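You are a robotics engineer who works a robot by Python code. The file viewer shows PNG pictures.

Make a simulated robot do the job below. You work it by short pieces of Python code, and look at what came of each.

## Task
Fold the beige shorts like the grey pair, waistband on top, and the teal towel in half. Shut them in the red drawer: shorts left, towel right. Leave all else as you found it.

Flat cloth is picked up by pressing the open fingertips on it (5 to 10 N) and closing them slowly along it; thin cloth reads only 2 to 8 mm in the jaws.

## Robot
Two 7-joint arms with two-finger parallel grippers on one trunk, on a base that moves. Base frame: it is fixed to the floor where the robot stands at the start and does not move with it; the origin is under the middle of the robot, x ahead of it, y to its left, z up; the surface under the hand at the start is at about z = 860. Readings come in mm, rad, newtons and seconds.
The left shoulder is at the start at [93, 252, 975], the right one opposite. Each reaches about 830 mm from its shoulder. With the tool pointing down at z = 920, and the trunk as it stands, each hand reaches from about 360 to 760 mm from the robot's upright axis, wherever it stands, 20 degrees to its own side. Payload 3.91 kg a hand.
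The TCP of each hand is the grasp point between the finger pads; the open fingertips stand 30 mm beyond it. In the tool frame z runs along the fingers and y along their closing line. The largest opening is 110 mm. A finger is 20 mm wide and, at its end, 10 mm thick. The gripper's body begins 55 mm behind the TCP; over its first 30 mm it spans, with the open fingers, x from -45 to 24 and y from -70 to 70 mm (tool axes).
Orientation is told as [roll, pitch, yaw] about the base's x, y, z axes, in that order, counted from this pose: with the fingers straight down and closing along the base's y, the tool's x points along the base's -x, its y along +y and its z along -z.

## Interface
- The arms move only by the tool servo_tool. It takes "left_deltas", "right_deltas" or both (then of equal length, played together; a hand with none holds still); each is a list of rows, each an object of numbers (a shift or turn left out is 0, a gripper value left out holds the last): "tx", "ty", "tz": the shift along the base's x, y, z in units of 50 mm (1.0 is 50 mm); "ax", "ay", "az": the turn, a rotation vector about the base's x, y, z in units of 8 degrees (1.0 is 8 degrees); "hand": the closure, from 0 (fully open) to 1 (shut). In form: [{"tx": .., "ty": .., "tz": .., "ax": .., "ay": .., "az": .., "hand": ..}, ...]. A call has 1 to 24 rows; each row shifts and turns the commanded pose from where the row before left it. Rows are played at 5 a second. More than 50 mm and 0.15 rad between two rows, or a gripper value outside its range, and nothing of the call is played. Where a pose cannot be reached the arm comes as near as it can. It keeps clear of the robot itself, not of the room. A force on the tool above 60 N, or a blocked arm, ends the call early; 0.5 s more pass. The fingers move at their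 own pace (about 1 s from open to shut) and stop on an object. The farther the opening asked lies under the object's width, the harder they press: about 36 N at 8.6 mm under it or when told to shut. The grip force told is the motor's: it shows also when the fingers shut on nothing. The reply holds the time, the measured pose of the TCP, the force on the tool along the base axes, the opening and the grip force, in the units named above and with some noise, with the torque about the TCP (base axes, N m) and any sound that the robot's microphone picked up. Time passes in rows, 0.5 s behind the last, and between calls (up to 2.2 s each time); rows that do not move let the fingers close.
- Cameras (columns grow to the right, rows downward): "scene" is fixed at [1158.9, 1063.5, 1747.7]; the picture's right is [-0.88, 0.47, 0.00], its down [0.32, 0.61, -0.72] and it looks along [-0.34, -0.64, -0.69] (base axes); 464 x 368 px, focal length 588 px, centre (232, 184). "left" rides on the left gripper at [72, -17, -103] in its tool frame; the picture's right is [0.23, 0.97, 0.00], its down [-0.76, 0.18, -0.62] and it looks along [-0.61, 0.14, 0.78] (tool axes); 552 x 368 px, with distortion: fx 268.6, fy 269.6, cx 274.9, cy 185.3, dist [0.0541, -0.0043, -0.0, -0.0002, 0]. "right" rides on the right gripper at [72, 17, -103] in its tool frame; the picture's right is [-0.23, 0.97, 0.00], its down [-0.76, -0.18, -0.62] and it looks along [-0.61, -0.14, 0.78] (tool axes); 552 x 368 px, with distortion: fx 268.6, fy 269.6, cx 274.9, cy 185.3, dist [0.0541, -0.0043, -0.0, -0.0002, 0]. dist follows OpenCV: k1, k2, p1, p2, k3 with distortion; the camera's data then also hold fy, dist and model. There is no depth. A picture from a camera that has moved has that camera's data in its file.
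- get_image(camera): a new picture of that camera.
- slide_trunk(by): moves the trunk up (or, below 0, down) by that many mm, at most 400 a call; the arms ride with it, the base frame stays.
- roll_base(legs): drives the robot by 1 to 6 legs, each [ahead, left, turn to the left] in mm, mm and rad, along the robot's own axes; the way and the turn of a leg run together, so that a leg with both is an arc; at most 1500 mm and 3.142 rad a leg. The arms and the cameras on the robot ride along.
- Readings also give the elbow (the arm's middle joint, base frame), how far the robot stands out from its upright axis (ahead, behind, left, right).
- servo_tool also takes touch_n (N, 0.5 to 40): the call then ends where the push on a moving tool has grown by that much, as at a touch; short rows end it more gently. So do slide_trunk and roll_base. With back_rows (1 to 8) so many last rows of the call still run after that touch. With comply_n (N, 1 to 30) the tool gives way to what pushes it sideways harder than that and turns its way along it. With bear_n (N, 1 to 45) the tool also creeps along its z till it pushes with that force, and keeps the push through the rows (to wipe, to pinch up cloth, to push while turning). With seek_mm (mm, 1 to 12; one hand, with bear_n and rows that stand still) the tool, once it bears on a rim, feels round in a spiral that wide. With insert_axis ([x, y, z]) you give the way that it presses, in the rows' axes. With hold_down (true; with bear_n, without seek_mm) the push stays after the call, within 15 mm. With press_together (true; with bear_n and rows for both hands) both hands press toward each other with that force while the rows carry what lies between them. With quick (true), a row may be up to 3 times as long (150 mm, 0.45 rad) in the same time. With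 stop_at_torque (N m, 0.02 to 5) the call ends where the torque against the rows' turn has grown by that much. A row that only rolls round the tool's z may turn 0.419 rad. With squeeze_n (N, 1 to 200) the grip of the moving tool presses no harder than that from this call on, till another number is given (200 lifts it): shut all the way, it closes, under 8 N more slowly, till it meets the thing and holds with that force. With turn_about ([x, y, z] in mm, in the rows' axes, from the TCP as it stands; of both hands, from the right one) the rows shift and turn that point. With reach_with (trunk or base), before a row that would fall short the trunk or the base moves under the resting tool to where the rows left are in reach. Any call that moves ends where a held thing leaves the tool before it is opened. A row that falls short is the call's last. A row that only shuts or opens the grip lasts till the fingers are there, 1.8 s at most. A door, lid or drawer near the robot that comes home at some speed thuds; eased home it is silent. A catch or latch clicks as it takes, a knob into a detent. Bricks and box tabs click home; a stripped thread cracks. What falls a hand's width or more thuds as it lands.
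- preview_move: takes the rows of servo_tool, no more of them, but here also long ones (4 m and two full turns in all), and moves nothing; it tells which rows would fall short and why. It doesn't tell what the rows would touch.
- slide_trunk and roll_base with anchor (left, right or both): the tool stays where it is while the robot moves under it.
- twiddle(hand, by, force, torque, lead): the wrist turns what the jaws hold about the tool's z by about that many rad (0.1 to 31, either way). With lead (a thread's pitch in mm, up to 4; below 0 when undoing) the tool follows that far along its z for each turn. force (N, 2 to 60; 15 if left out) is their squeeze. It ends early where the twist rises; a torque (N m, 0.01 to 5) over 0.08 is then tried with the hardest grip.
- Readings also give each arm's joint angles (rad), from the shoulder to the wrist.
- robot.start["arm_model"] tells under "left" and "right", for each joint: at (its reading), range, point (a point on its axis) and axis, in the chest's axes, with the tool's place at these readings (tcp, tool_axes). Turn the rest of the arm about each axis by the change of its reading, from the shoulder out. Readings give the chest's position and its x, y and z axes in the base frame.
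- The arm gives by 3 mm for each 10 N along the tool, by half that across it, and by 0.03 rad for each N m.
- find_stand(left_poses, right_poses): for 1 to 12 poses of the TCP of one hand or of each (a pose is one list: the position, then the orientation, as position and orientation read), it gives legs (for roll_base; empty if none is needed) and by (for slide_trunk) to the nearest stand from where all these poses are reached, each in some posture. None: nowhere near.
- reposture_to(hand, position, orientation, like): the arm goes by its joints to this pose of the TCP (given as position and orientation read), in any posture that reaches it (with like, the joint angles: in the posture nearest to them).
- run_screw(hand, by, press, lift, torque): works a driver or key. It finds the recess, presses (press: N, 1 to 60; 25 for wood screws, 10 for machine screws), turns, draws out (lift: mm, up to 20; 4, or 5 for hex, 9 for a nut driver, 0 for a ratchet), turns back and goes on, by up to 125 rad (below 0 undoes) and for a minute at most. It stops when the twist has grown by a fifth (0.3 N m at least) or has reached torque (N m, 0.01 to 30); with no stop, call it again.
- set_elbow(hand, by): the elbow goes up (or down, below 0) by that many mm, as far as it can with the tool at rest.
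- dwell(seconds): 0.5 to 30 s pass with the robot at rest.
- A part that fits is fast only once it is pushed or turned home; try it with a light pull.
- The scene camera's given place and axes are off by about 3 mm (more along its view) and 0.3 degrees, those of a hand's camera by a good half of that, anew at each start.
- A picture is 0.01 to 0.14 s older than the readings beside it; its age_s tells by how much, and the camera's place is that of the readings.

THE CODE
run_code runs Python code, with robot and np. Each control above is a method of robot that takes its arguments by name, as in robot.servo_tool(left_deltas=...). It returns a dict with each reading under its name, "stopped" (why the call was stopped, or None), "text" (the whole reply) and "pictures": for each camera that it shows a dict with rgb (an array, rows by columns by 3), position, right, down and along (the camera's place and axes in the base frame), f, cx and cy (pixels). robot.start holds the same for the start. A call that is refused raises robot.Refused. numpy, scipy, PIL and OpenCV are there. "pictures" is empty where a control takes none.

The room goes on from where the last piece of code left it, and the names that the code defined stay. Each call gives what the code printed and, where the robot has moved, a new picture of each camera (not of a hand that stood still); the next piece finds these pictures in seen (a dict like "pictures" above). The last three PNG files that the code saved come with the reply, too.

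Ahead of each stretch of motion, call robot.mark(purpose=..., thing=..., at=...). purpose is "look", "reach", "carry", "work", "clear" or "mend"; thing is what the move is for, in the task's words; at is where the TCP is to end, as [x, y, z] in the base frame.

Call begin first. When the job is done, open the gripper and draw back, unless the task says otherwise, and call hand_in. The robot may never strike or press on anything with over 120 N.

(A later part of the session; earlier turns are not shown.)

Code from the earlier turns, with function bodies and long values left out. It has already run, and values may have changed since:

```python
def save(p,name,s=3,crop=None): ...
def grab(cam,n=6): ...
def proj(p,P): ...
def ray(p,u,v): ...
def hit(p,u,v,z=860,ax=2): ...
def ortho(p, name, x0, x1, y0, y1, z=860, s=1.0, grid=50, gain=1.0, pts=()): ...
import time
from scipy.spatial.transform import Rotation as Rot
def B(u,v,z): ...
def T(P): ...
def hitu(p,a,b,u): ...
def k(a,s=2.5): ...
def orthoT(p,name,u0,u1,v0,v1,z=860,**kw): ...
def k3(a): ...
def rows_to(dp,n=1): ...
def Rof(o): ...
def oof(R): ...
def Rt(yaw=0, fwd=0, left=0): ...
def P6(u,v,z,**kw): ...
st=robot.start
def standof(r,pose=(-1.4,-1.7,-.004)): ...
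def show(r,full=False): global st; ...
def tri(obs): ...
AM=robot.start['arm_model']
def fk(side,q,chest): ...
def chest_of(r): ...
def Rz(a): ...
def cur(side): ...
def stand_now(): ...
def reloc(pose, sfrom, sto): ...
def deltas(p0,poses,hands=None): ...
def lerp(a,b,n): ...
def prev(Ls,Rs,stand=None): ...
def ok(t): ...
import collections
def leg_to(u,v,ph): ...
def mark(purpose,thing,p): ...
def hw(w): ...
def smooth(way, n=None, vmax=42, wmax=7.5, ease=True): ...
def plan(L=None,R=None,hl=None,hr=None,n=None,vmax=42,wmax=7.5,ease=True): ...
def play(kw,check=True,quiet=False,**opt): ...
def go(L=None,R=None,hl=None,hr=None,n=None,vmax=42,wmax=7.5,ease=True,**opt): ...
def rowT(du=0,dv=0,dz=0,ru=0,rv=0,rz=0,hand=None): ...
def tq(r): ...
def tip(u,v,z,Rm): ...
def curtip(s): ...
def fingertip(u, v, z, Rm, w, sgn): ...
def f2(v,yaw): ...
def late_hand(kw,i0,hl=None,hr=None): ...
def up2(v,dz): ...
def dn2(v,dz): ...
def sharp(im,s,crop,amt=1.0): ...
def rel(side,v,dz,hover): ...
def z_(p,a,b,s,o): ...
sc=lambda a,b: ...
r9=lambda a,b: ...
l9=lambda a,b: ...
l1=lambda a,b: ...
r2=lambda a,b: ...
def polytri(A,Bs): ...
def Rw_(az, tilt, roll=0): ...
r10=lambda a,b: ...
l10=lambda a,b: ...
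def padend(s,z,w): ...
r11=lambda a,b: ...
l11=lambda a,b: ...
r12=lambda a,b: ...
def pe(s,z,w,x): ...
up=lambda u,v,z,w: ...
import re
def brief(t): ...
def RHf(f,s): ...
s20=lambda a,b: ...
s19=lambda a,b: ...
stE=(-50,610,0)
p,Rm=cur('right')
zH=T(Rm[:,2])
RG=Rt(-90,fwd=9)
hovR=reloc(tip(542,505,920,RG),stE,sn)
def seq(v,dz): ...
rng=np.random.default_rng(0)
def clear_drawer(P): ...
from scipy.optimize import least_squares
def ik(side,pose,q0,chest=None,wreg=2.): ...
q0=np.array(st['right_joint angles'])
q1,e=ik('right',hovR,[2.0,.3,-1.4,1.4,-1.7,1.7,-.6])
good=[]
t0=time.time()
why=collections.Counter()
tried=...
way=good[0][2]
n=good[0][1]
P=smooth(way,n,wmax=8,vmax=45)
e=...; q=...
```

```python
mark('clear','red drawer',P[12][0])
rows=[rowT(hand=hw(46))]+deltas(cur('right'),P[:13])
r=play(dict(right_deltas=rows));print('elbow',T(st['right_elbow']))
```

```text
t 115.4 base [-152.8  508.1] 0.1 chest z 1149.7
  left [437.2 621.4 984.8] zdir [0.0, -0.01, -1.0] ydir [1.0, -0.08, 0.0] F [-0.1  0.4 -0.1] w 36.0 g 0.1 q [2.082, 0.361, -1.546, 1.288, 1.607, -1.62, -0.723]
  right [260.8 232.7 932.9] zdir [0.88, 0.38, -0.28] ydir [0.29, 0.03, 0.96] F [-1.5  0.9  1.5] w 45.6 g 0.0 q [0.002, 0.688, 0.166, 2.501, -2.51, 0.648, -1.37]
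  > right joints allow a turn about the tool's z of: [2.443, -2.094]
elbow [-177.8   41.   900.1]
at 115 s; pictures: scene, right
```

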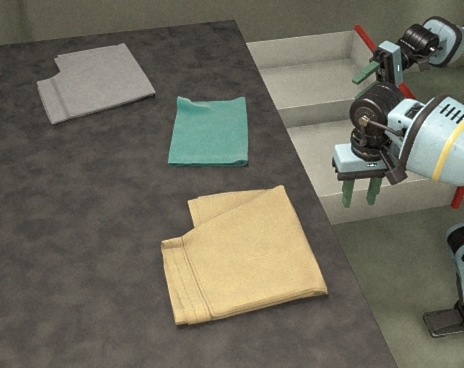

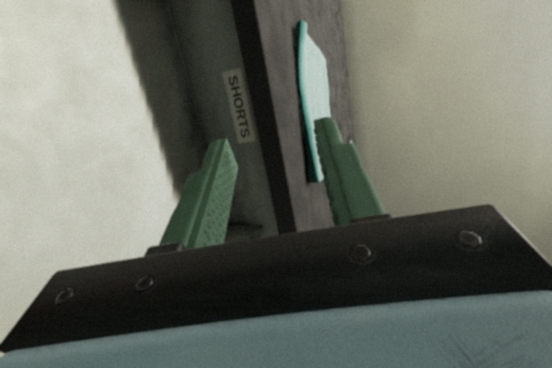

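```python
R21=grab('right',3);save(R21,'r.png',3,(100,0,400,260))
def elbow_range(side,pose,q0):
    ch=chest_of(st);rg=np.array(AM[side]['range']);P=B(*pose[0]);out=[];q=np.array(q0,float)
    q,e=ik(side,pose,q)
    for ze in np.arange(840,1200,40):
        def f(q):
            p_,R_,pts,_=fk(side,q,ch)
            return np.r_[p_-P,200*Rot.from_matrix(R_@pose[1].T).as_rotvec(),.3*(pts[3][2]-ze),.5*(q-q0)]
        s=least_squares(f,np.clip(q,rg[:,0]+.021,rg[:,1]-.021),bounds=(rg[:,0]+.02,rg[:,1]-.02));q=s.x
        el=T(fk(side,q,ch)[2][3])
        if np.linalg.norm(s.fun[:6])<2 and abs(el[2]-ze)<6: out.append((el.round().tolist(),round(q[4],2)))
    return out
q0=np.array(st['right_joint angles'])
print(elbow_range('right',cur('right'),q0))
for pose in [([275,200,935],RHf(55,22)),([270,170,935],RHf(40,22))]:
    print(brief(robot.preview_move(right_deltas=deltas(cur('right'),lerp(cur('right'),pose,5)))['text']),elbow_range('right',pose,q0))
```

```text
[([-177.0, 138.0, 840.0], np.float64(-2.3)), ([-180.0, 67.0, 880.0], np.float64(-2.42)), ([-172.0, 19.0, 920.0], np.float64(-2.59)), ([-158.0, -17.0, 960.0], np.float64(-2.83))]
ok [([-107.0, 112.0, 840.0], np.float64(-2.24)), ([-124.0, 50.0, 880.0], np.float64(-2.22)), ([-129.0, 8.0, 920.0], np.float64(-2.23)), ([-127.0, -22.0, 960.0], np.float64(-2.26)), ([-122.0, -45.0, 1000.0], np.float64(-2.32)), ([-112.0, -62.0, 1040.0], np.float64(-2.4)), ([-99.0, -72.0, 1080.0], np.float64(-2.53)), ([-83.0, -77.0, 1120.0], np.float64(-2.71))]
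ok [([-48.0, 117.0, 840.0], np.float64(-2.17)), ([-81.0, 48.0, 880.0], np.float64(-2.06)), ([-96.0, 6.0, 920.0], np.float64(-2.01)), ([-104.0, -24.0, 960.0], np.float64(-1.97)), ([-106.0, -46.0, 1000.0], np.float64(-1.95)), ([-105.0, -62.0, 1040.0], np.float64(-1.94)), ([-100.0, -72.0, 1080.0], np.float64(-1.94)), ([-92.0, -77.0, 1120.0], np.float64(-1.95))]
at 115 s; pictures: scene, r.png
```

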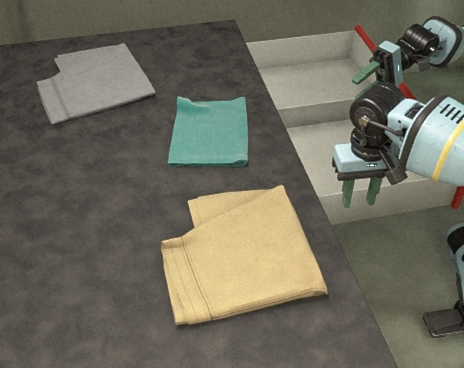

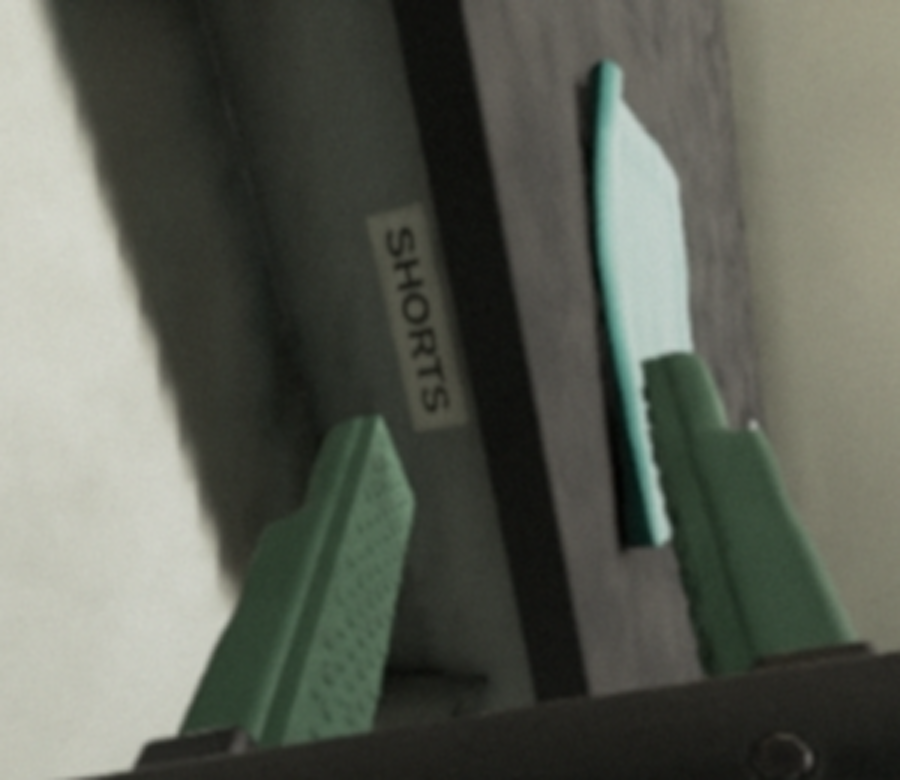

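```python
print('back wall',[T(hit(*z_(R21,a,b,3,(100,0)),711)) for a,b in[(202,0),(245,190),(300,390)]])
mark('reach','beige shorts',(542,505,950))
r=go(R=[([290,215,938],RHf(46,18))],quiet=True);el=T(st['right_elbow']);print('elbow',el)
if el[2]<1040:
    r=robot.set_elbow(hand='right',by=float(1080-el[2]));show(r);print('elbow',T(st['right_elbow']))
sn=stand_now()
hovL=reloc(tip(542,718,925,RG),stE,sn);hovR=reloc(tip(542,505,920,RG),stE,sn)
print(brief(prev([hovL]+seq(718,0),[hovR]+seq(505,-5))))
```

```text
back wall [array([503.4, 427.2, 711. ]), array([497.9, 347.7, 711. ]), array([499.8, 252.2, 711. ])]
elbow [-68.4   0.2 926.8]
t 118.4 base [-152.8  508.1] 0.1 chest z 1148.8
  left [437.  621.4 985.1] zdir [0.0, -0.01, -1.0] ydir [1.0, -0.08, 0.0] F [-0.1  0.2 -0.1] w 36.0 g 0.0 q [2.084, 0.361, -1.545, 1.288, 1.607, -1.621, -0.723]
  right [289.7 214.5 938. ] zdir [0.68, 0.31, -0.66] ydir [0.7, -0.0, 0.72] F [-0.9  1.   0.9] w 45.6 g 0.0 q [0.703, 1.408, -0.473, 2.424, -2.349, 0.826, -0.578]
elbow [ -49.4  -70.2 1080.9]
ok
at 118 s; pictures: scene, right
```

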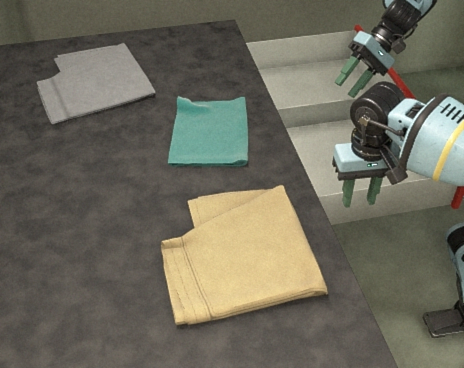

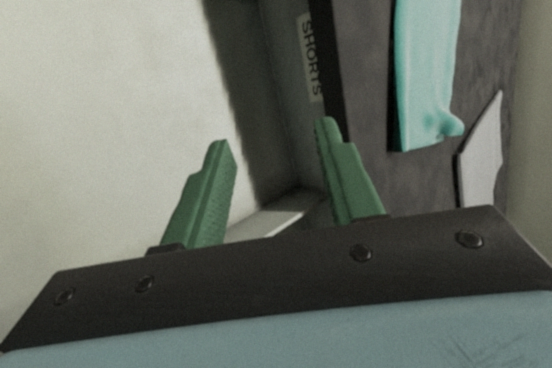

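```python
r=go(L=[hovL],R=[hovR],hl=hw(48),hr=hw(48));print('elbow',T(st['right_elbow']))
if r and not r['stopped']:
    r=robot.roll_base(legs=[leg_to(*stE)]);show(r)
    L22=grab('left',4);R22=grab('right',4)
    orthoT(L22,'l.png',460,700,600,820,z=873,s=4,grid=20)
    orthoT(R22,'r.png',460,700,400,620,z=868,s=4,grid=20)
```

```text
t 120.4 base [-152.9  508.1] 0.1 chest z 1148.8
  left [435.1 616.5 954.2] zdir [0.15, -0.0, -0.99] ydir [0.99, 0.01, 0.15] F [-0.2  0.4  0. ] w 48.3 g 0.1 q [2.044, 0.412, -1.581, 1.452, 1.449, -1.489, -0.52]
  right [433.3 404.9 950.1] zdir [0.15, -0.0, -0.99] ydir [0.99, 0.0, 0.15] F [0.6 0.3 0.3] w 48.6 g 0.1 q [1.716, 0.333, -1.093, 1.456, -2.061, 1.799, -0.616]
  > left joints allow a turn about the tool's z of: [2.443, -3.491]
  > right joints allow a turn about the tool's z of: [3.665, -2.443]
elbow [ 219.5  173.2 1051.9]
t 122.3 base [-48.4 613.6] 0.1 chest z 1148.9
  left [539.6 719.1 954. ] zdir [0.15, -0.0, -0.99] ydir [0.99, 0.0, 0.15] F [-0.2  0.1  0.2] w 48.3 g 0.0 q [2.044, 0.412, -1.581, 1.452, 1.449, -1.489, -0.522]
  right [538.  506.7 949.7] zdir [0.16, 0.0, -0.99] ydir [0.99, 0.0, 0.16] F [0.7 0.6 0.1] w 48.6 g 0.1 q [1.714, 0.337, -1.091, 1.461, -2.063, 1.798, -0.616]
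at 122 s; pictures: scene, right, left, l.png, r.png
```

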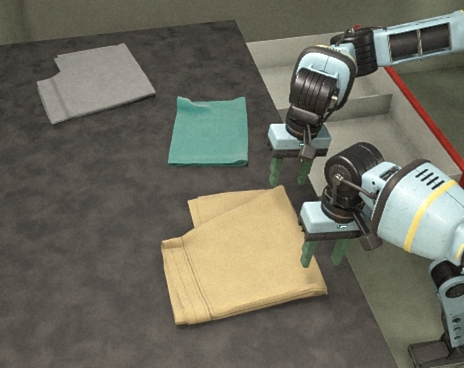

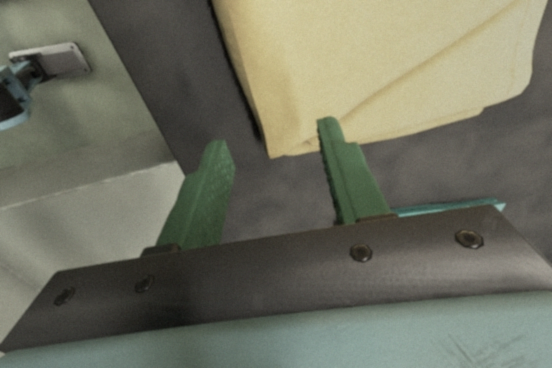

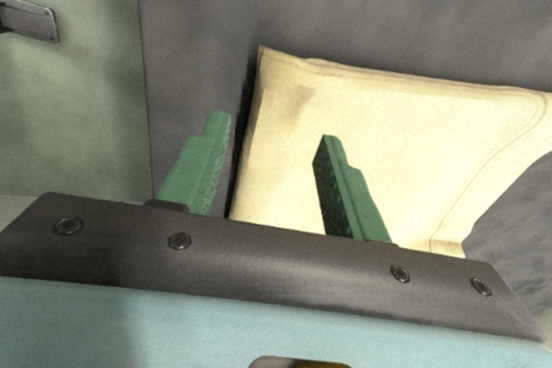

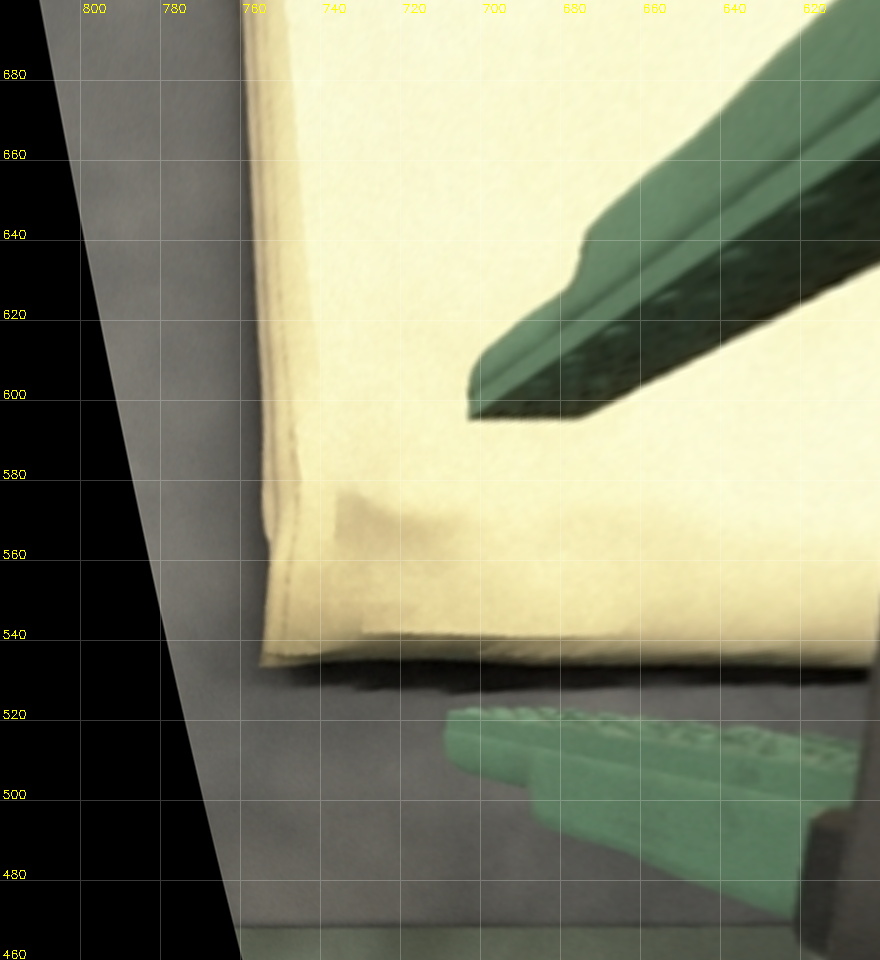

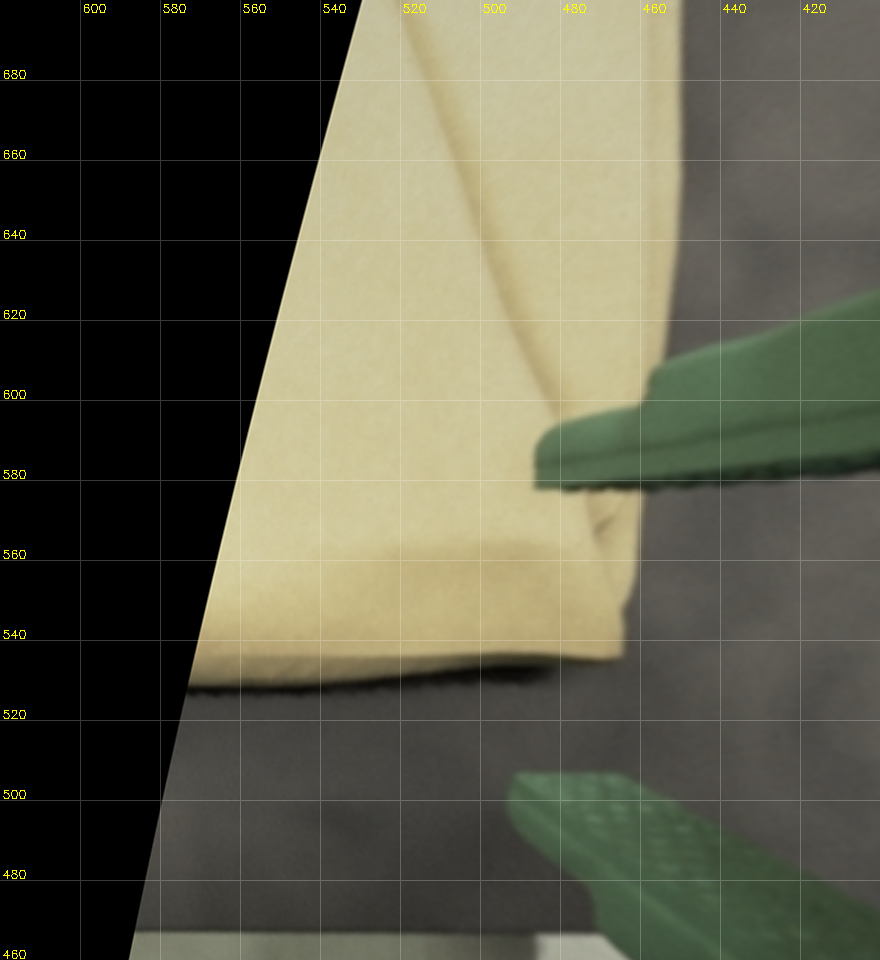

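```python
go(L=[tip(546,718,873,RG)],R=[tip(545,503,867,RG)],vmax=25,quiet=True)
r=robot.servo_tool(left_deltas=[{}]*4,right_deltas=[{}]*4,bear_n=7);show(r);tq(r);print(curtip('left'),curtip('right'))
```

```text
t 124.9 base [-48.1 613.7] 0.1 chest z 1148.8
  left [541.6 717.4 898.6] zdir [0.16, -0.0, -0.99] ydir [0.99, 0.0, 0.16] F [-1.6  1.   5.8] w 48.6 g 0.8 q [1.95, 0.4, -1.609, 1.426, 1.368, -1.408, -0.518]
  right [540.2 502.7 892.3] zdir [0.16, 0.0, -0.99] ydir [0.99, 0.0, 0.16] F [-1.1  0.4  6. ] w 49.0 g 0.0 q [1.634, 0.349, -1.14, 1.431, -2.119, 1.689, -0.641]
  > left joints allow a turn about the tool's z of: [2.443, -4.014]
  > right joints allow a turn about the tool's z of: [4.014, -2.443]
torque {'left': [0.0, 0.0, -0.04], 'right': [-0.13, 0.09, -0.02]}
[546.4 717.3 869. ] [544.9 502.7 862.7]
at 125 s; pictures: scene, right, left
```

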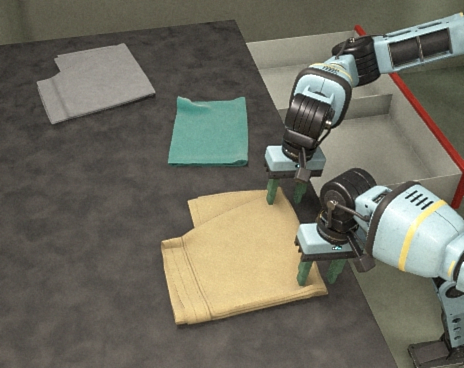

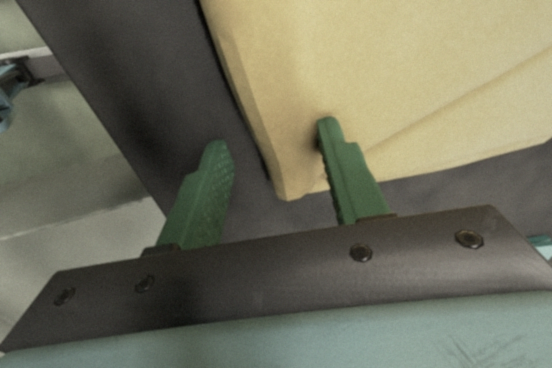

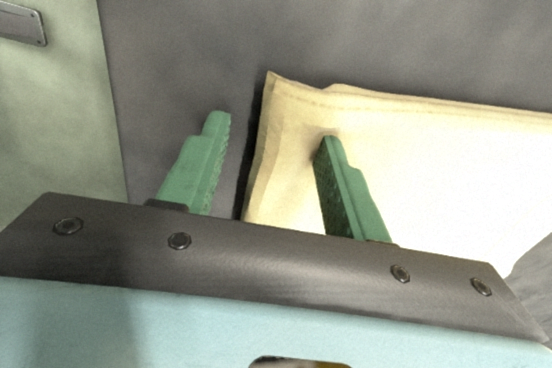

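```python
def scoop(side,ws,fs,yaw=-90,w0=48.5):
    p,Rm=cur(side);far=p+30*T(Rm[:,2])+(w0/2+5)*T(Rm[:,1])
    P=[fingertip(*far,Rt2(yaw,f),max(w,9),1) for w,f in zip(ws,fs)]
    return deltas((p,Rm),P,[hw(w) for w in ws])
def Rt2(yaw,f): return Rz(np.radians(yaw+90))@Rt(-90,fwd=f)
ws=[42,36,30,24,18,12,0,0,0];fs=[9.5,10.5,12,14,16,19,21,21,21]
mark('work','beige shorts',(555,718,900))
r=robot.servo_tool(left_deltas=scoop('left',ws,fs),right_deltas=scoop('right',ws,fs),bear_n=6);show(r);tq(r)
L23=grab('left',4);R23=grab('right',4)
save(L23,'l.png',5,(170,30,400,200));save(R23,'r.png',5,(170,50,400,230))
```

```text
t 126.9 base [-48.1 613.7] 0.1 chest z 1148.7
  left [555.1 716.8 898.5] zdir [0.36, -0.0, -0.93] ydir [0.93, -0.01, 0.36] F [-1.1 -1.2  5. ] w 8.2 g 18.8 q [1.946, 0.436, -1.639, 1.536, 1.162, -1.309, -0.41]
  right [553.6 504.8 893.6] zdir [0.36, 0.01, -0.93] ydir [0.93, -0.0, 0.36] F [-1.4  2.   6.2] w 8.5 g 12.3 q [1.611, 0.396, -1.175, 1.55, -2.283, 1.566, -0.567]
  > left joints allow a turn about the tool's z of: [2.618, -4.363]
  > right joints allow a turn about the tool's z of: [4.014, -2.618]
torque {'left': [-0.07, -0.04, 0.0], 'right': [0.02, 0.05, 0.0]}
at 127 s; pictures: scene, right, left, l.png, r.png
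```

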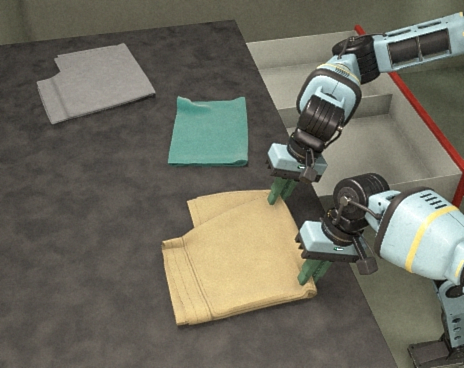

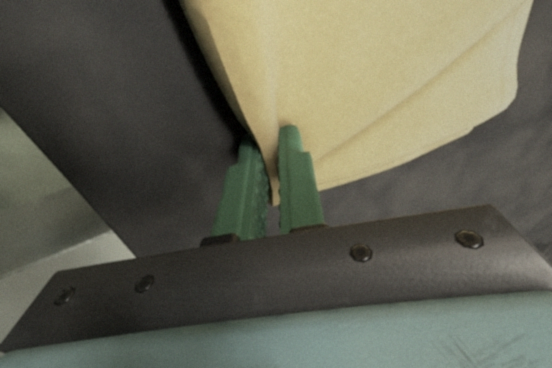

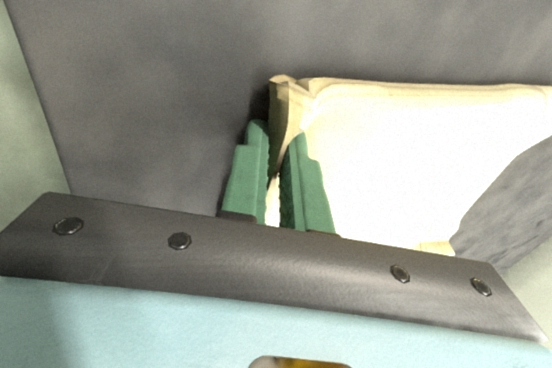

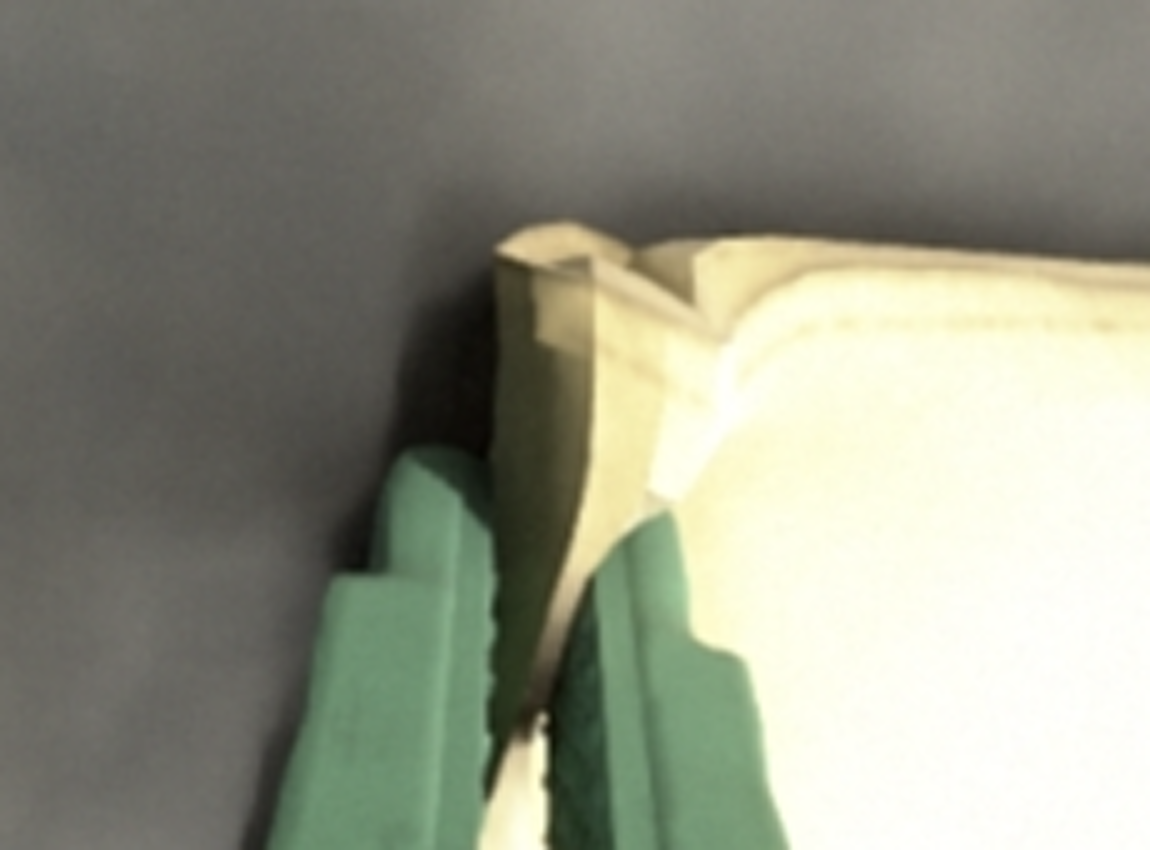

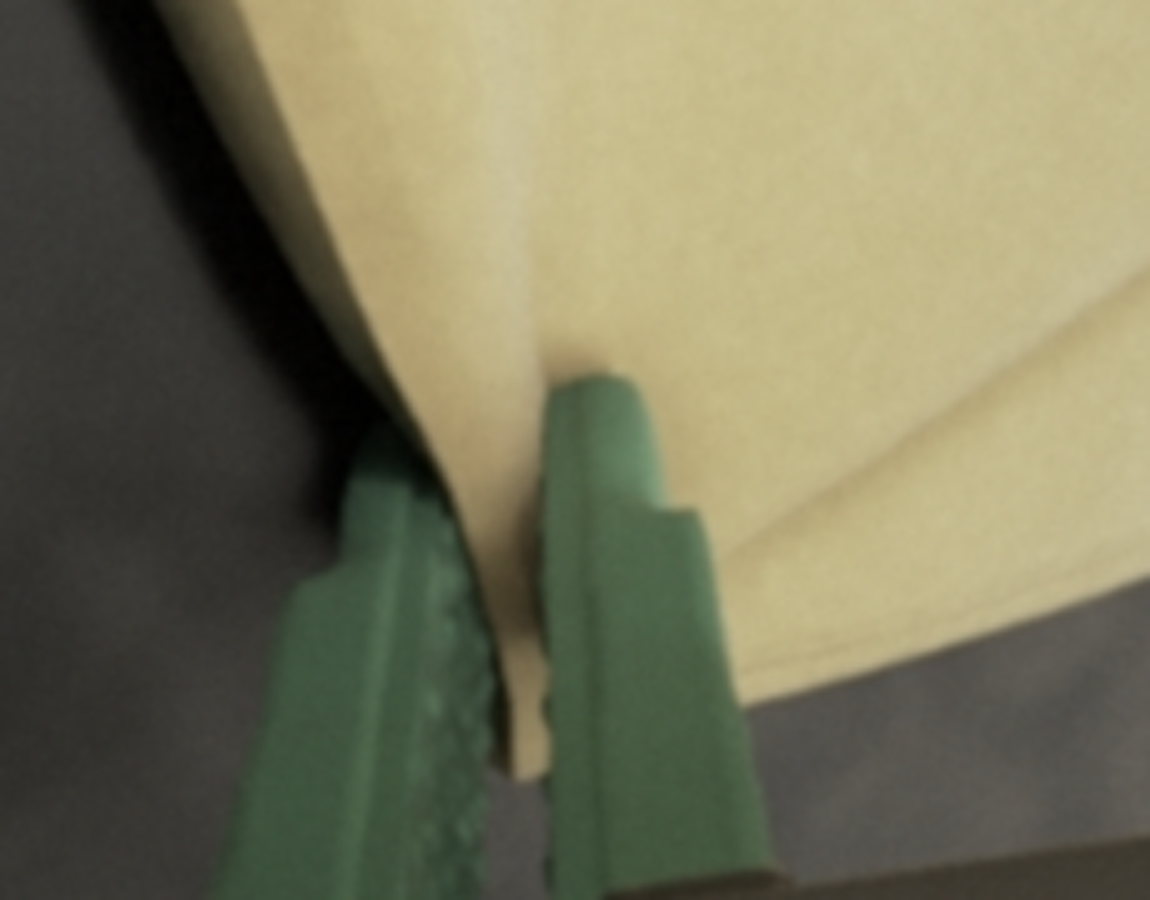

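```python
def lift(v,dz): return [tip(585,v,960+dz,Rt(-90,fwd=18)),tip(590,v,1070+dz,Rt(-90,fwd=16)),tip(562,v,1150+dz,Rt(-90,fwd=16))]
mark('carry','beige shorts',(195,378,757))
go(L=lift(717,0),R=lift(505,-5),hl=1,hr=1,vmax=32)
save(grab('scene',3),'s.png',3)
```

```text
t 130.0 base [-48.1 613.7] 0.1 chest z 1148.9
  left [ 555.   717.2 1176.6] zdir [0.28, 0.0, -0.96] ydir [0.96, 0.0, 0.28] F [-0.1 -1.9 -1.4] w 8.2 g 18.1 q [2.365, 0.321, -1.417, 1.241, 1.559, -1.747, -0.646]
  right [ 554.6  503.4 1170. ] zdir [0.27, -0.01, -0.96] ydir [0.96, -0.0, 0.27] F [ 0.5  2.8 -0.1] w 8.2 g 11.1 q [2.318, 0.321, -1.354, 1.251, -1.635, 1.785, -0.644]
  > left joints allow a turn about the tool's z of: [2.269, -3.665]
  > right joints allow a turn about the tool's z of: [3.665, -2.269]
at 130 s; pictures: scene, right, left, s.png
```

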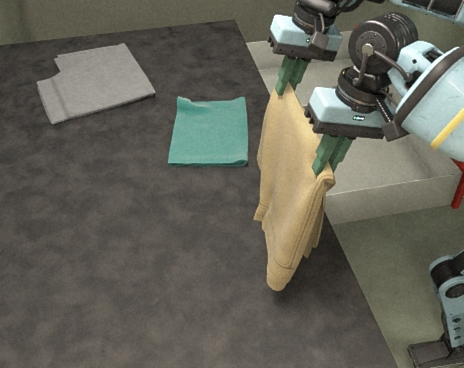

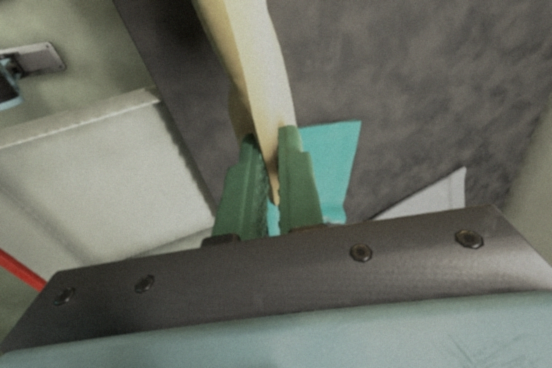

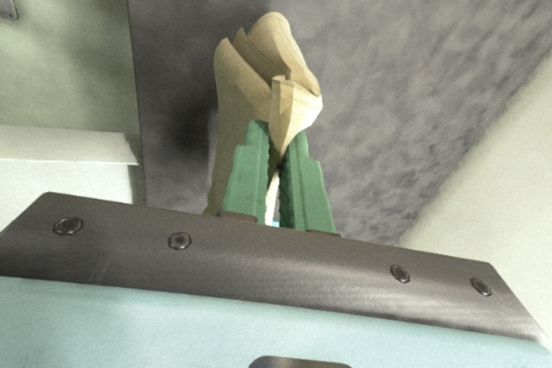

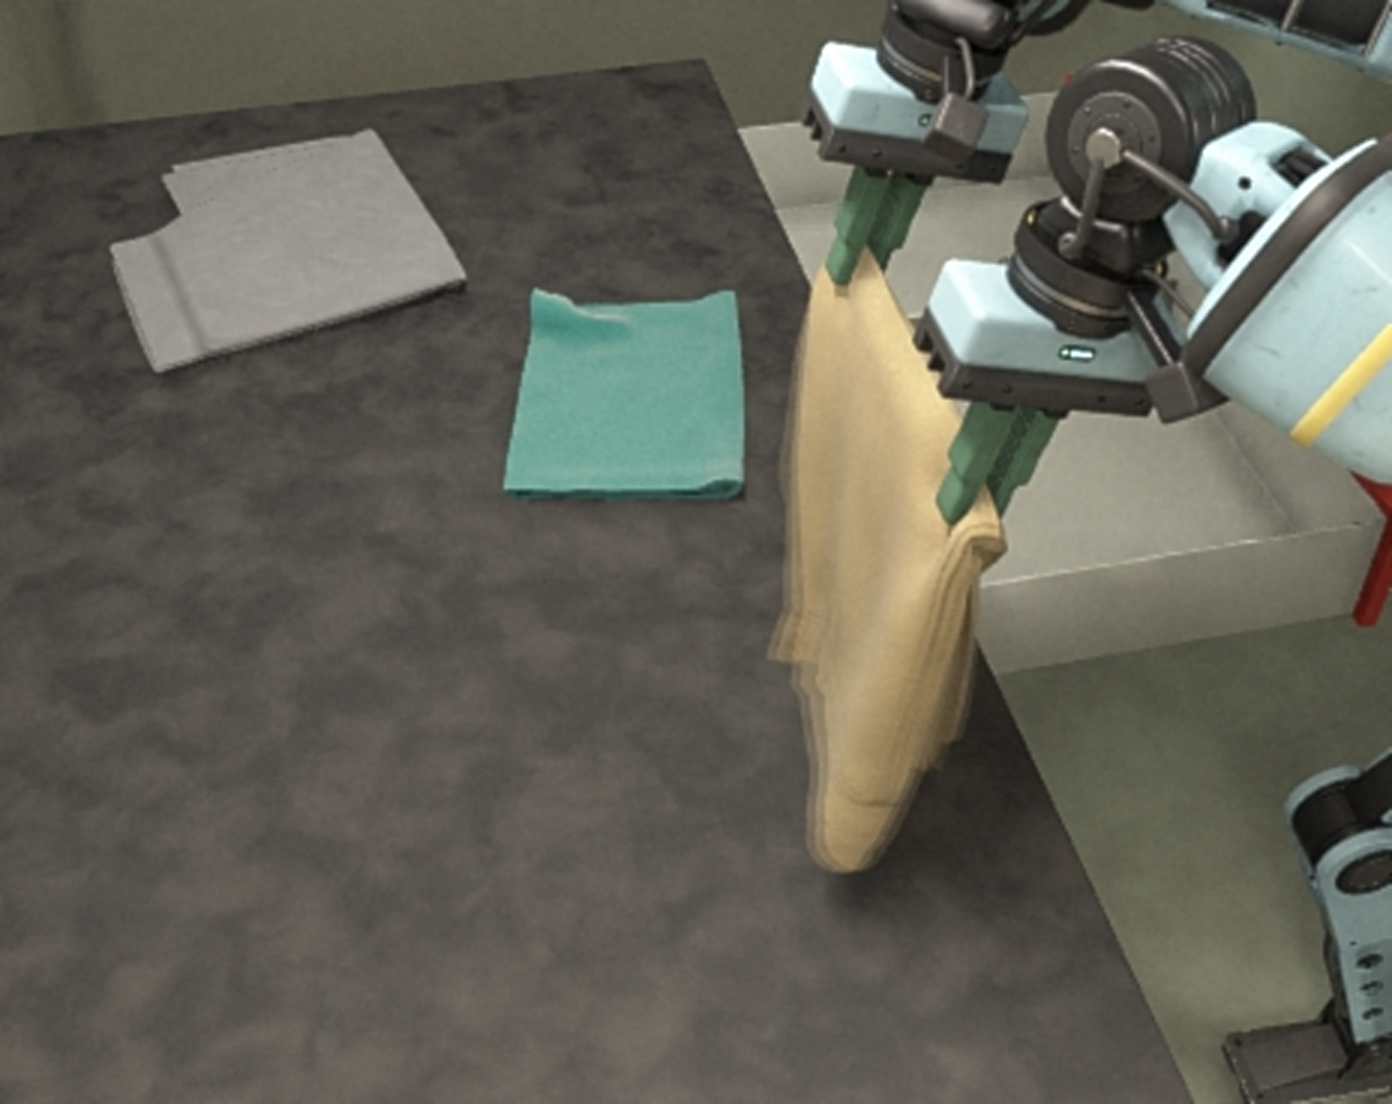

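```python
r=robot.roll_base(legs=[leg_to(-195,282,0)]);show(r);print(curtip('left'),curtip('right'))
L24=grab('left',2);S24=grab('scene',2);save(S24,'s.png',4,(200,0,464,280));save(L24,'l.png',2.5)
```

```text
t 135.7 base [-201.1  276.3] 0.4 chest z 1148.9
  left [ 405.3  381.9 1176. ] zdir [0.28, 0.0, -0.96] ydir [0.96, 0.0, 0.28] F [-0.2 -2.  -1.6] w 8.2 g 17.9 q [2.363, 0.321, -1.417, 1.241, 1.557, -1.747, -0.646]
  right [ 405.1  167.6 1169.7] zdir [0.27, -0.0, -0.96] ydir [0.96, -0.0, 0.27] F [ 0.1  2.3 -0.5] w 8.2 g 11.5 q [2.316, 0.321, -1.354, 1.251, -1.637, 1.785, -0.646]
[ 413.7  382.  1147.2] [ 413.3  167.5 1140.8]
at 136 s; pictures: scene, right, left, s.png, l.png
```

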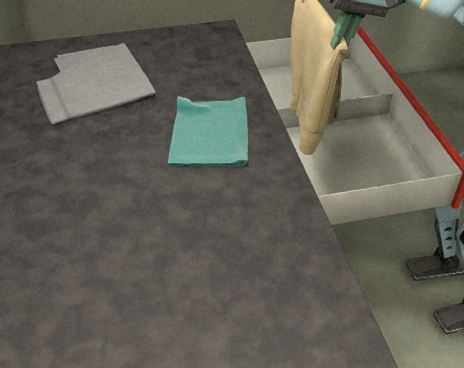

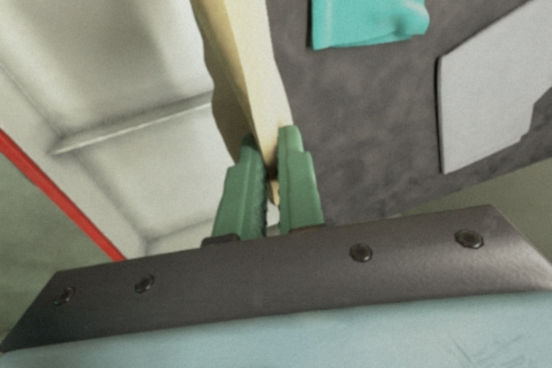

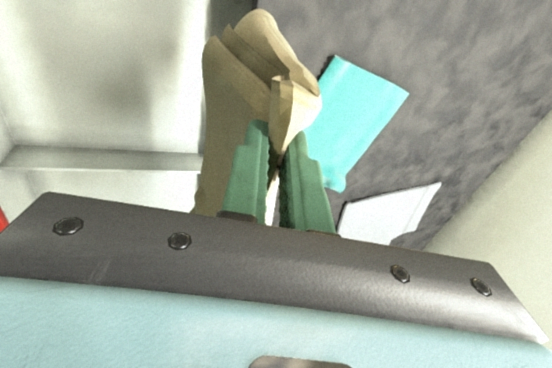

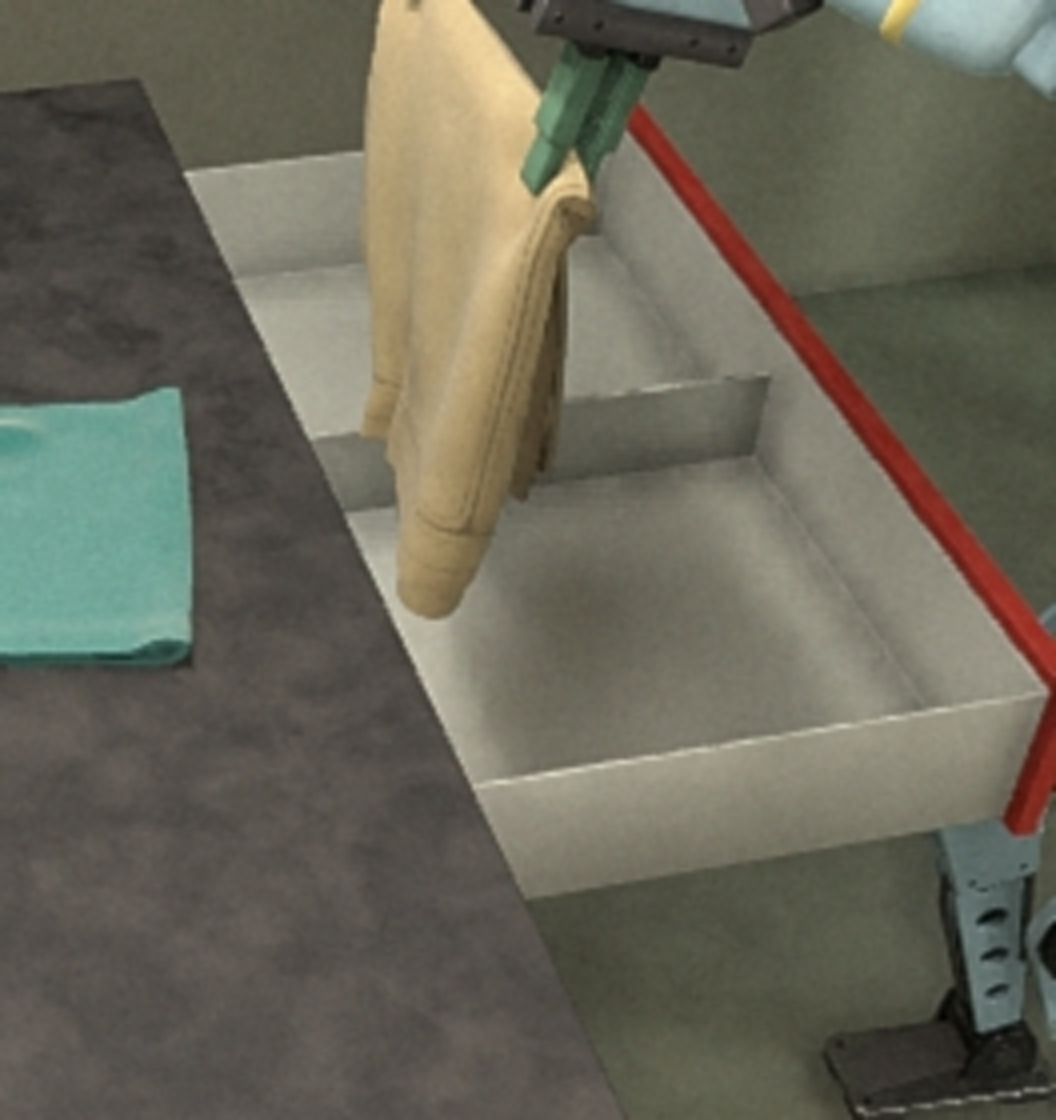

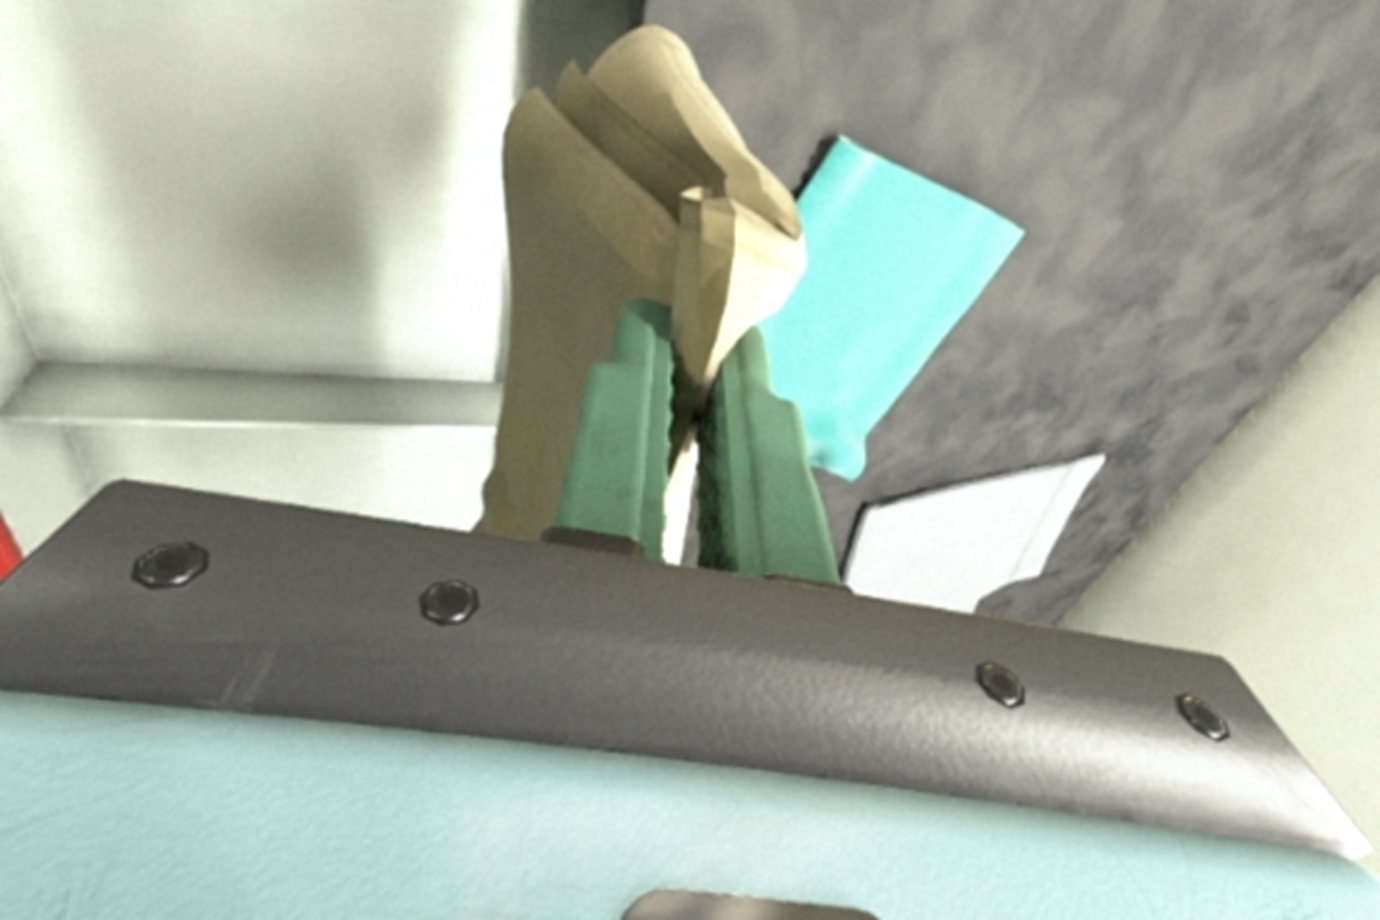

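```python
s24=lambda a,b:z_(S24,a,b,4,(200,0));l24=lambda a,b:(L24,k(a),k(b))
print('waist',tri([s24(435,616),l24(652,28)]),'hem1',tri([s24(520,498),l24(573,62)]),'hem2',tri([s24(545,472),l24(535,90)]))
print('div floor',tri([s24(755,456),l24(38,360)]),'div top',tri([s24(768,377),l24(0,414)]))
R24=grab('right',2);print('div top R',tri([s24(768,377),(R24,52,153)]),'corner',tri([s20(523,192),(R24,147,240)]))
```

```text
waist (array([462. , 412.3, 903. ]), [1.8, 1.8]) hem1 (array([416.4, 402.5, 969. ]), [2.9, 2.9]) hem2 (array([400.9, 392.8, 977.2]), [1.7, 1.7])
div floor (array([ 95.4,  86. , 713.3]), [0.5, 0.5]) div top (array([100.7,  89.8, 786.1]), [1.4, 1.4])
div top R (array([ 99.7,  84.9, 782.3]), [0.4, 0.4]) corner (array([ 100.8, -205.9,  726.2]), [2.2, 2.2])
at 137 s; pictures: none, as the robot has not moved
```

```python
path=[(393,1100,14),(394,1040,13),(412,975,12),(410,932,12),(393,886,13),(352,858,15),(302,820,17),(250,772,16),(210,731,14)]
Lw=[tip(u,385,z,Rt(-90,fwd=f)) for u,z,f in path];Rw=[tip(u,172,z-5,Rt(-90,fwd=f)) for u,z,f in path]
go(L=Lw,R=Rw,hl=1,hr=1,vmax=27);print(T(st['left_elbow']),T(st['right_elbow']))
S25=grab('scene',3);save(S25,'s.png',4,(200,0,464,280))
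```

```text
t 142.1 base [-200.9  276.7] 0.4 chest z 1148.4
  left [203.  385.6 760.1] zdir [0.25, 0.0, -0.97] ydir [0.97, 0.0, 0.25] F [ 0.4 -0.6  0.3] w 8.2 g 17.6 q [1.681, 0.564, -1.834, 2.066, 0.824, -1.353, 0.089]
  right [203.1 173.4 755.5] zdir [0.24, 0.0, -0.97] ydir [0.97, 0.0, 0.24] F [0.9 1.7 1.3] w 8.2 g 10.7 q [1.607, 0.557, -1.763, 2.047, -2.344, 1.391, 0.049]
  > left joints allow a turn about the tool's z of: [3.491, -4.189]
  > right joints allow a turn about the tool's z of: [3.665, -3.665]
[ 138.3  681.6 1029.9] [ 132.6 -126.7 1011.1]
at 142 s; pictures: scene, right, left, s.png
```

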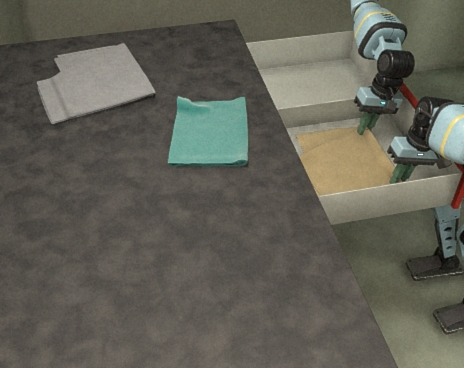

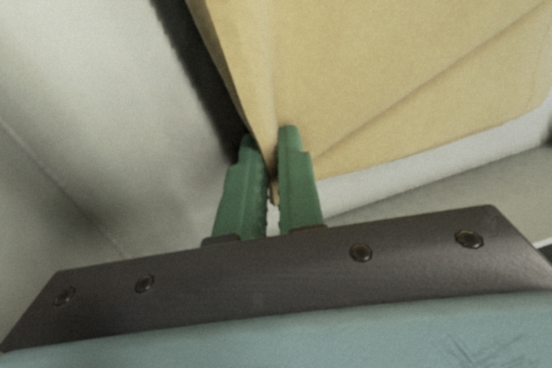

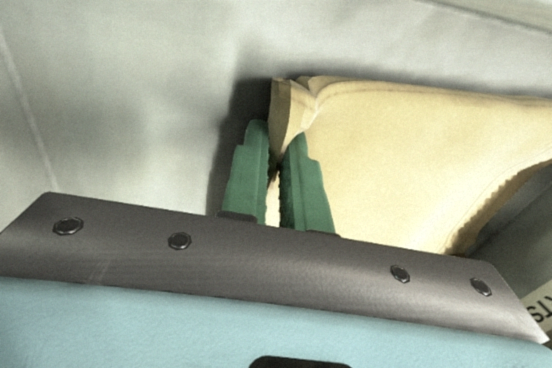

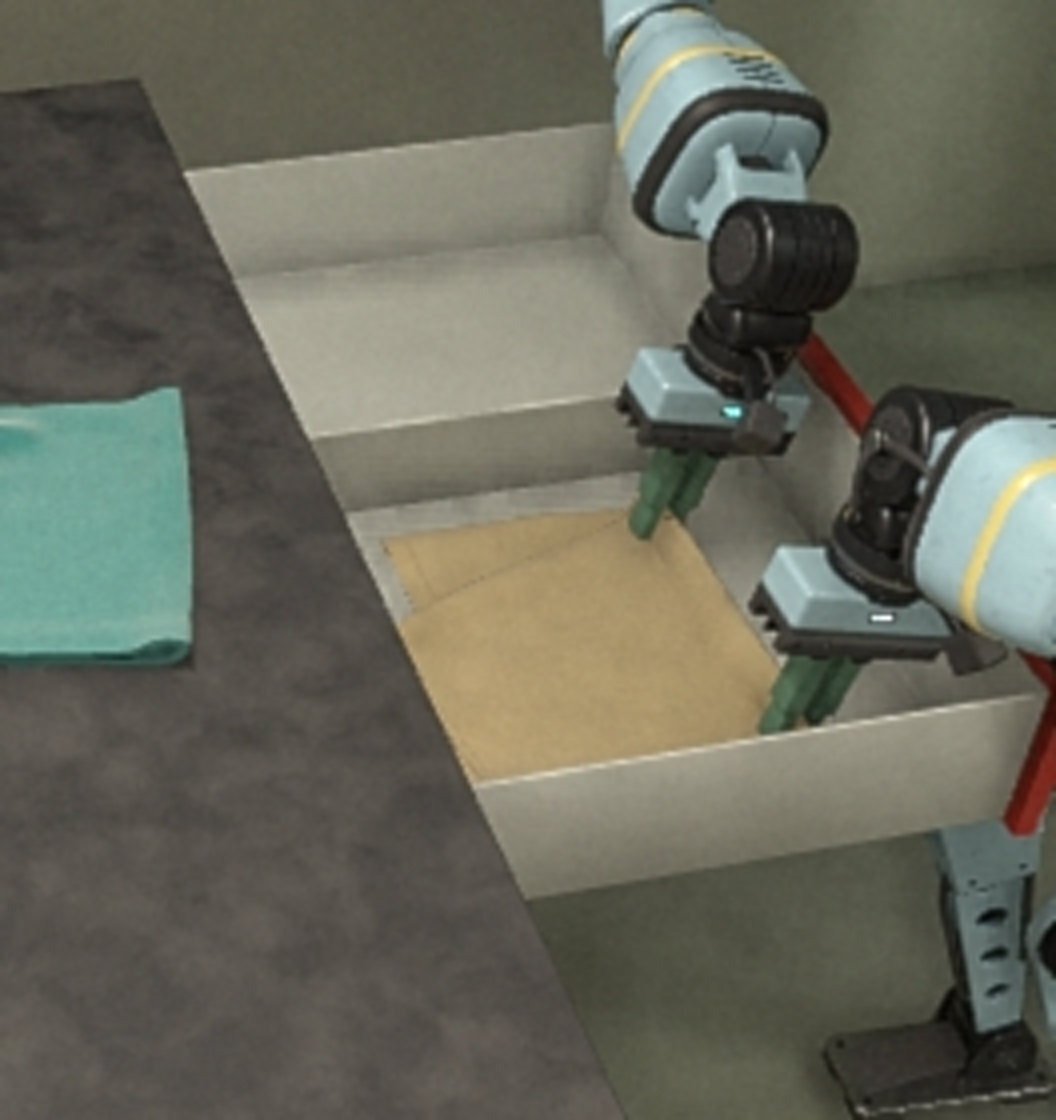

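```python
stG=(-55,262,0);sn=stand_now()
eT=np.array([.978,-.209,0]);RT=Rt2(-102,4)
aL=np.array([585,353,0.]);aR=np.array([543,160,0.])
hovL=reloc(tip(*(aL+10*eT+[0,0,935]),RT),stG,sn);hovR=reloc(tip(*(aR+10*eT+[0,0,930]),RT),stG,sn)
def out(v,dz,hov):
    R14=Rt(-90,fwd=14)
    P=[tip(209,v,732+dz,R14),tip(208,v,735+dz,R14),tip(206,v,738+dz,R14)]
    return P,[P[-1],tip(203,v,785+dz,Rt(-90,fwd=10)),tip(260,v-5,870+dz,Rt(-93,fwd=8)),hov]
Pl,wl=out(385.5,0,hovL);Pr,wr=out(173,-5,hovR);n=max(smooth(wl),smooth(wr))+1
hs=[hw(24),hw(42),hw(56)]+[hw(56)]*4+[hw(48)]*(n-4)
mark('clear','beige shorts',hovL[0])
play(dict(left_deltas=deltas(cur('left'),Pl+smooth(wl,n),hs),right_deltas=deltas(cur('right'),Pr+smooth(wr,n),hs)))
S26=grab('scene',4);L26=grab('left',3);save(L26,'l.png',2.5);orthoT(S26,'o.png',60,520,-260,500,z=722,s=1.6)
```

```text
t 145.7 base [-200.9  276.7] 0.4 chest z 1147.9
  left [445.3 370.3 965.3] zdir [0.06, -0.02, -1.0] ydir [0.98, -0.21, 0.06] F [0.1 0.4 0.4] w 47.9 g 0.1 q [2.039, 0.211, -1.52, 0.993, 1.517, -1.559, -0.998]
  right [405.4 177.1 959.7] zdir [0.07, -0.02, -1.0] ydir [0.98, -0.2, 0.07] F [0.2 0.3 0.1] w 47.9 g 0.1 q [1.983, 0.314, -1.45, 1.264, -1.712, 1.63, -0.429]
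  > left joints allow a turn about the tool's z of: [1.92, -4.014]
  > right joints allow a turn about the tool's z of: [3.491, -2.443]
at 146 s; pictures: scene, right, left, l.png, o.png
```

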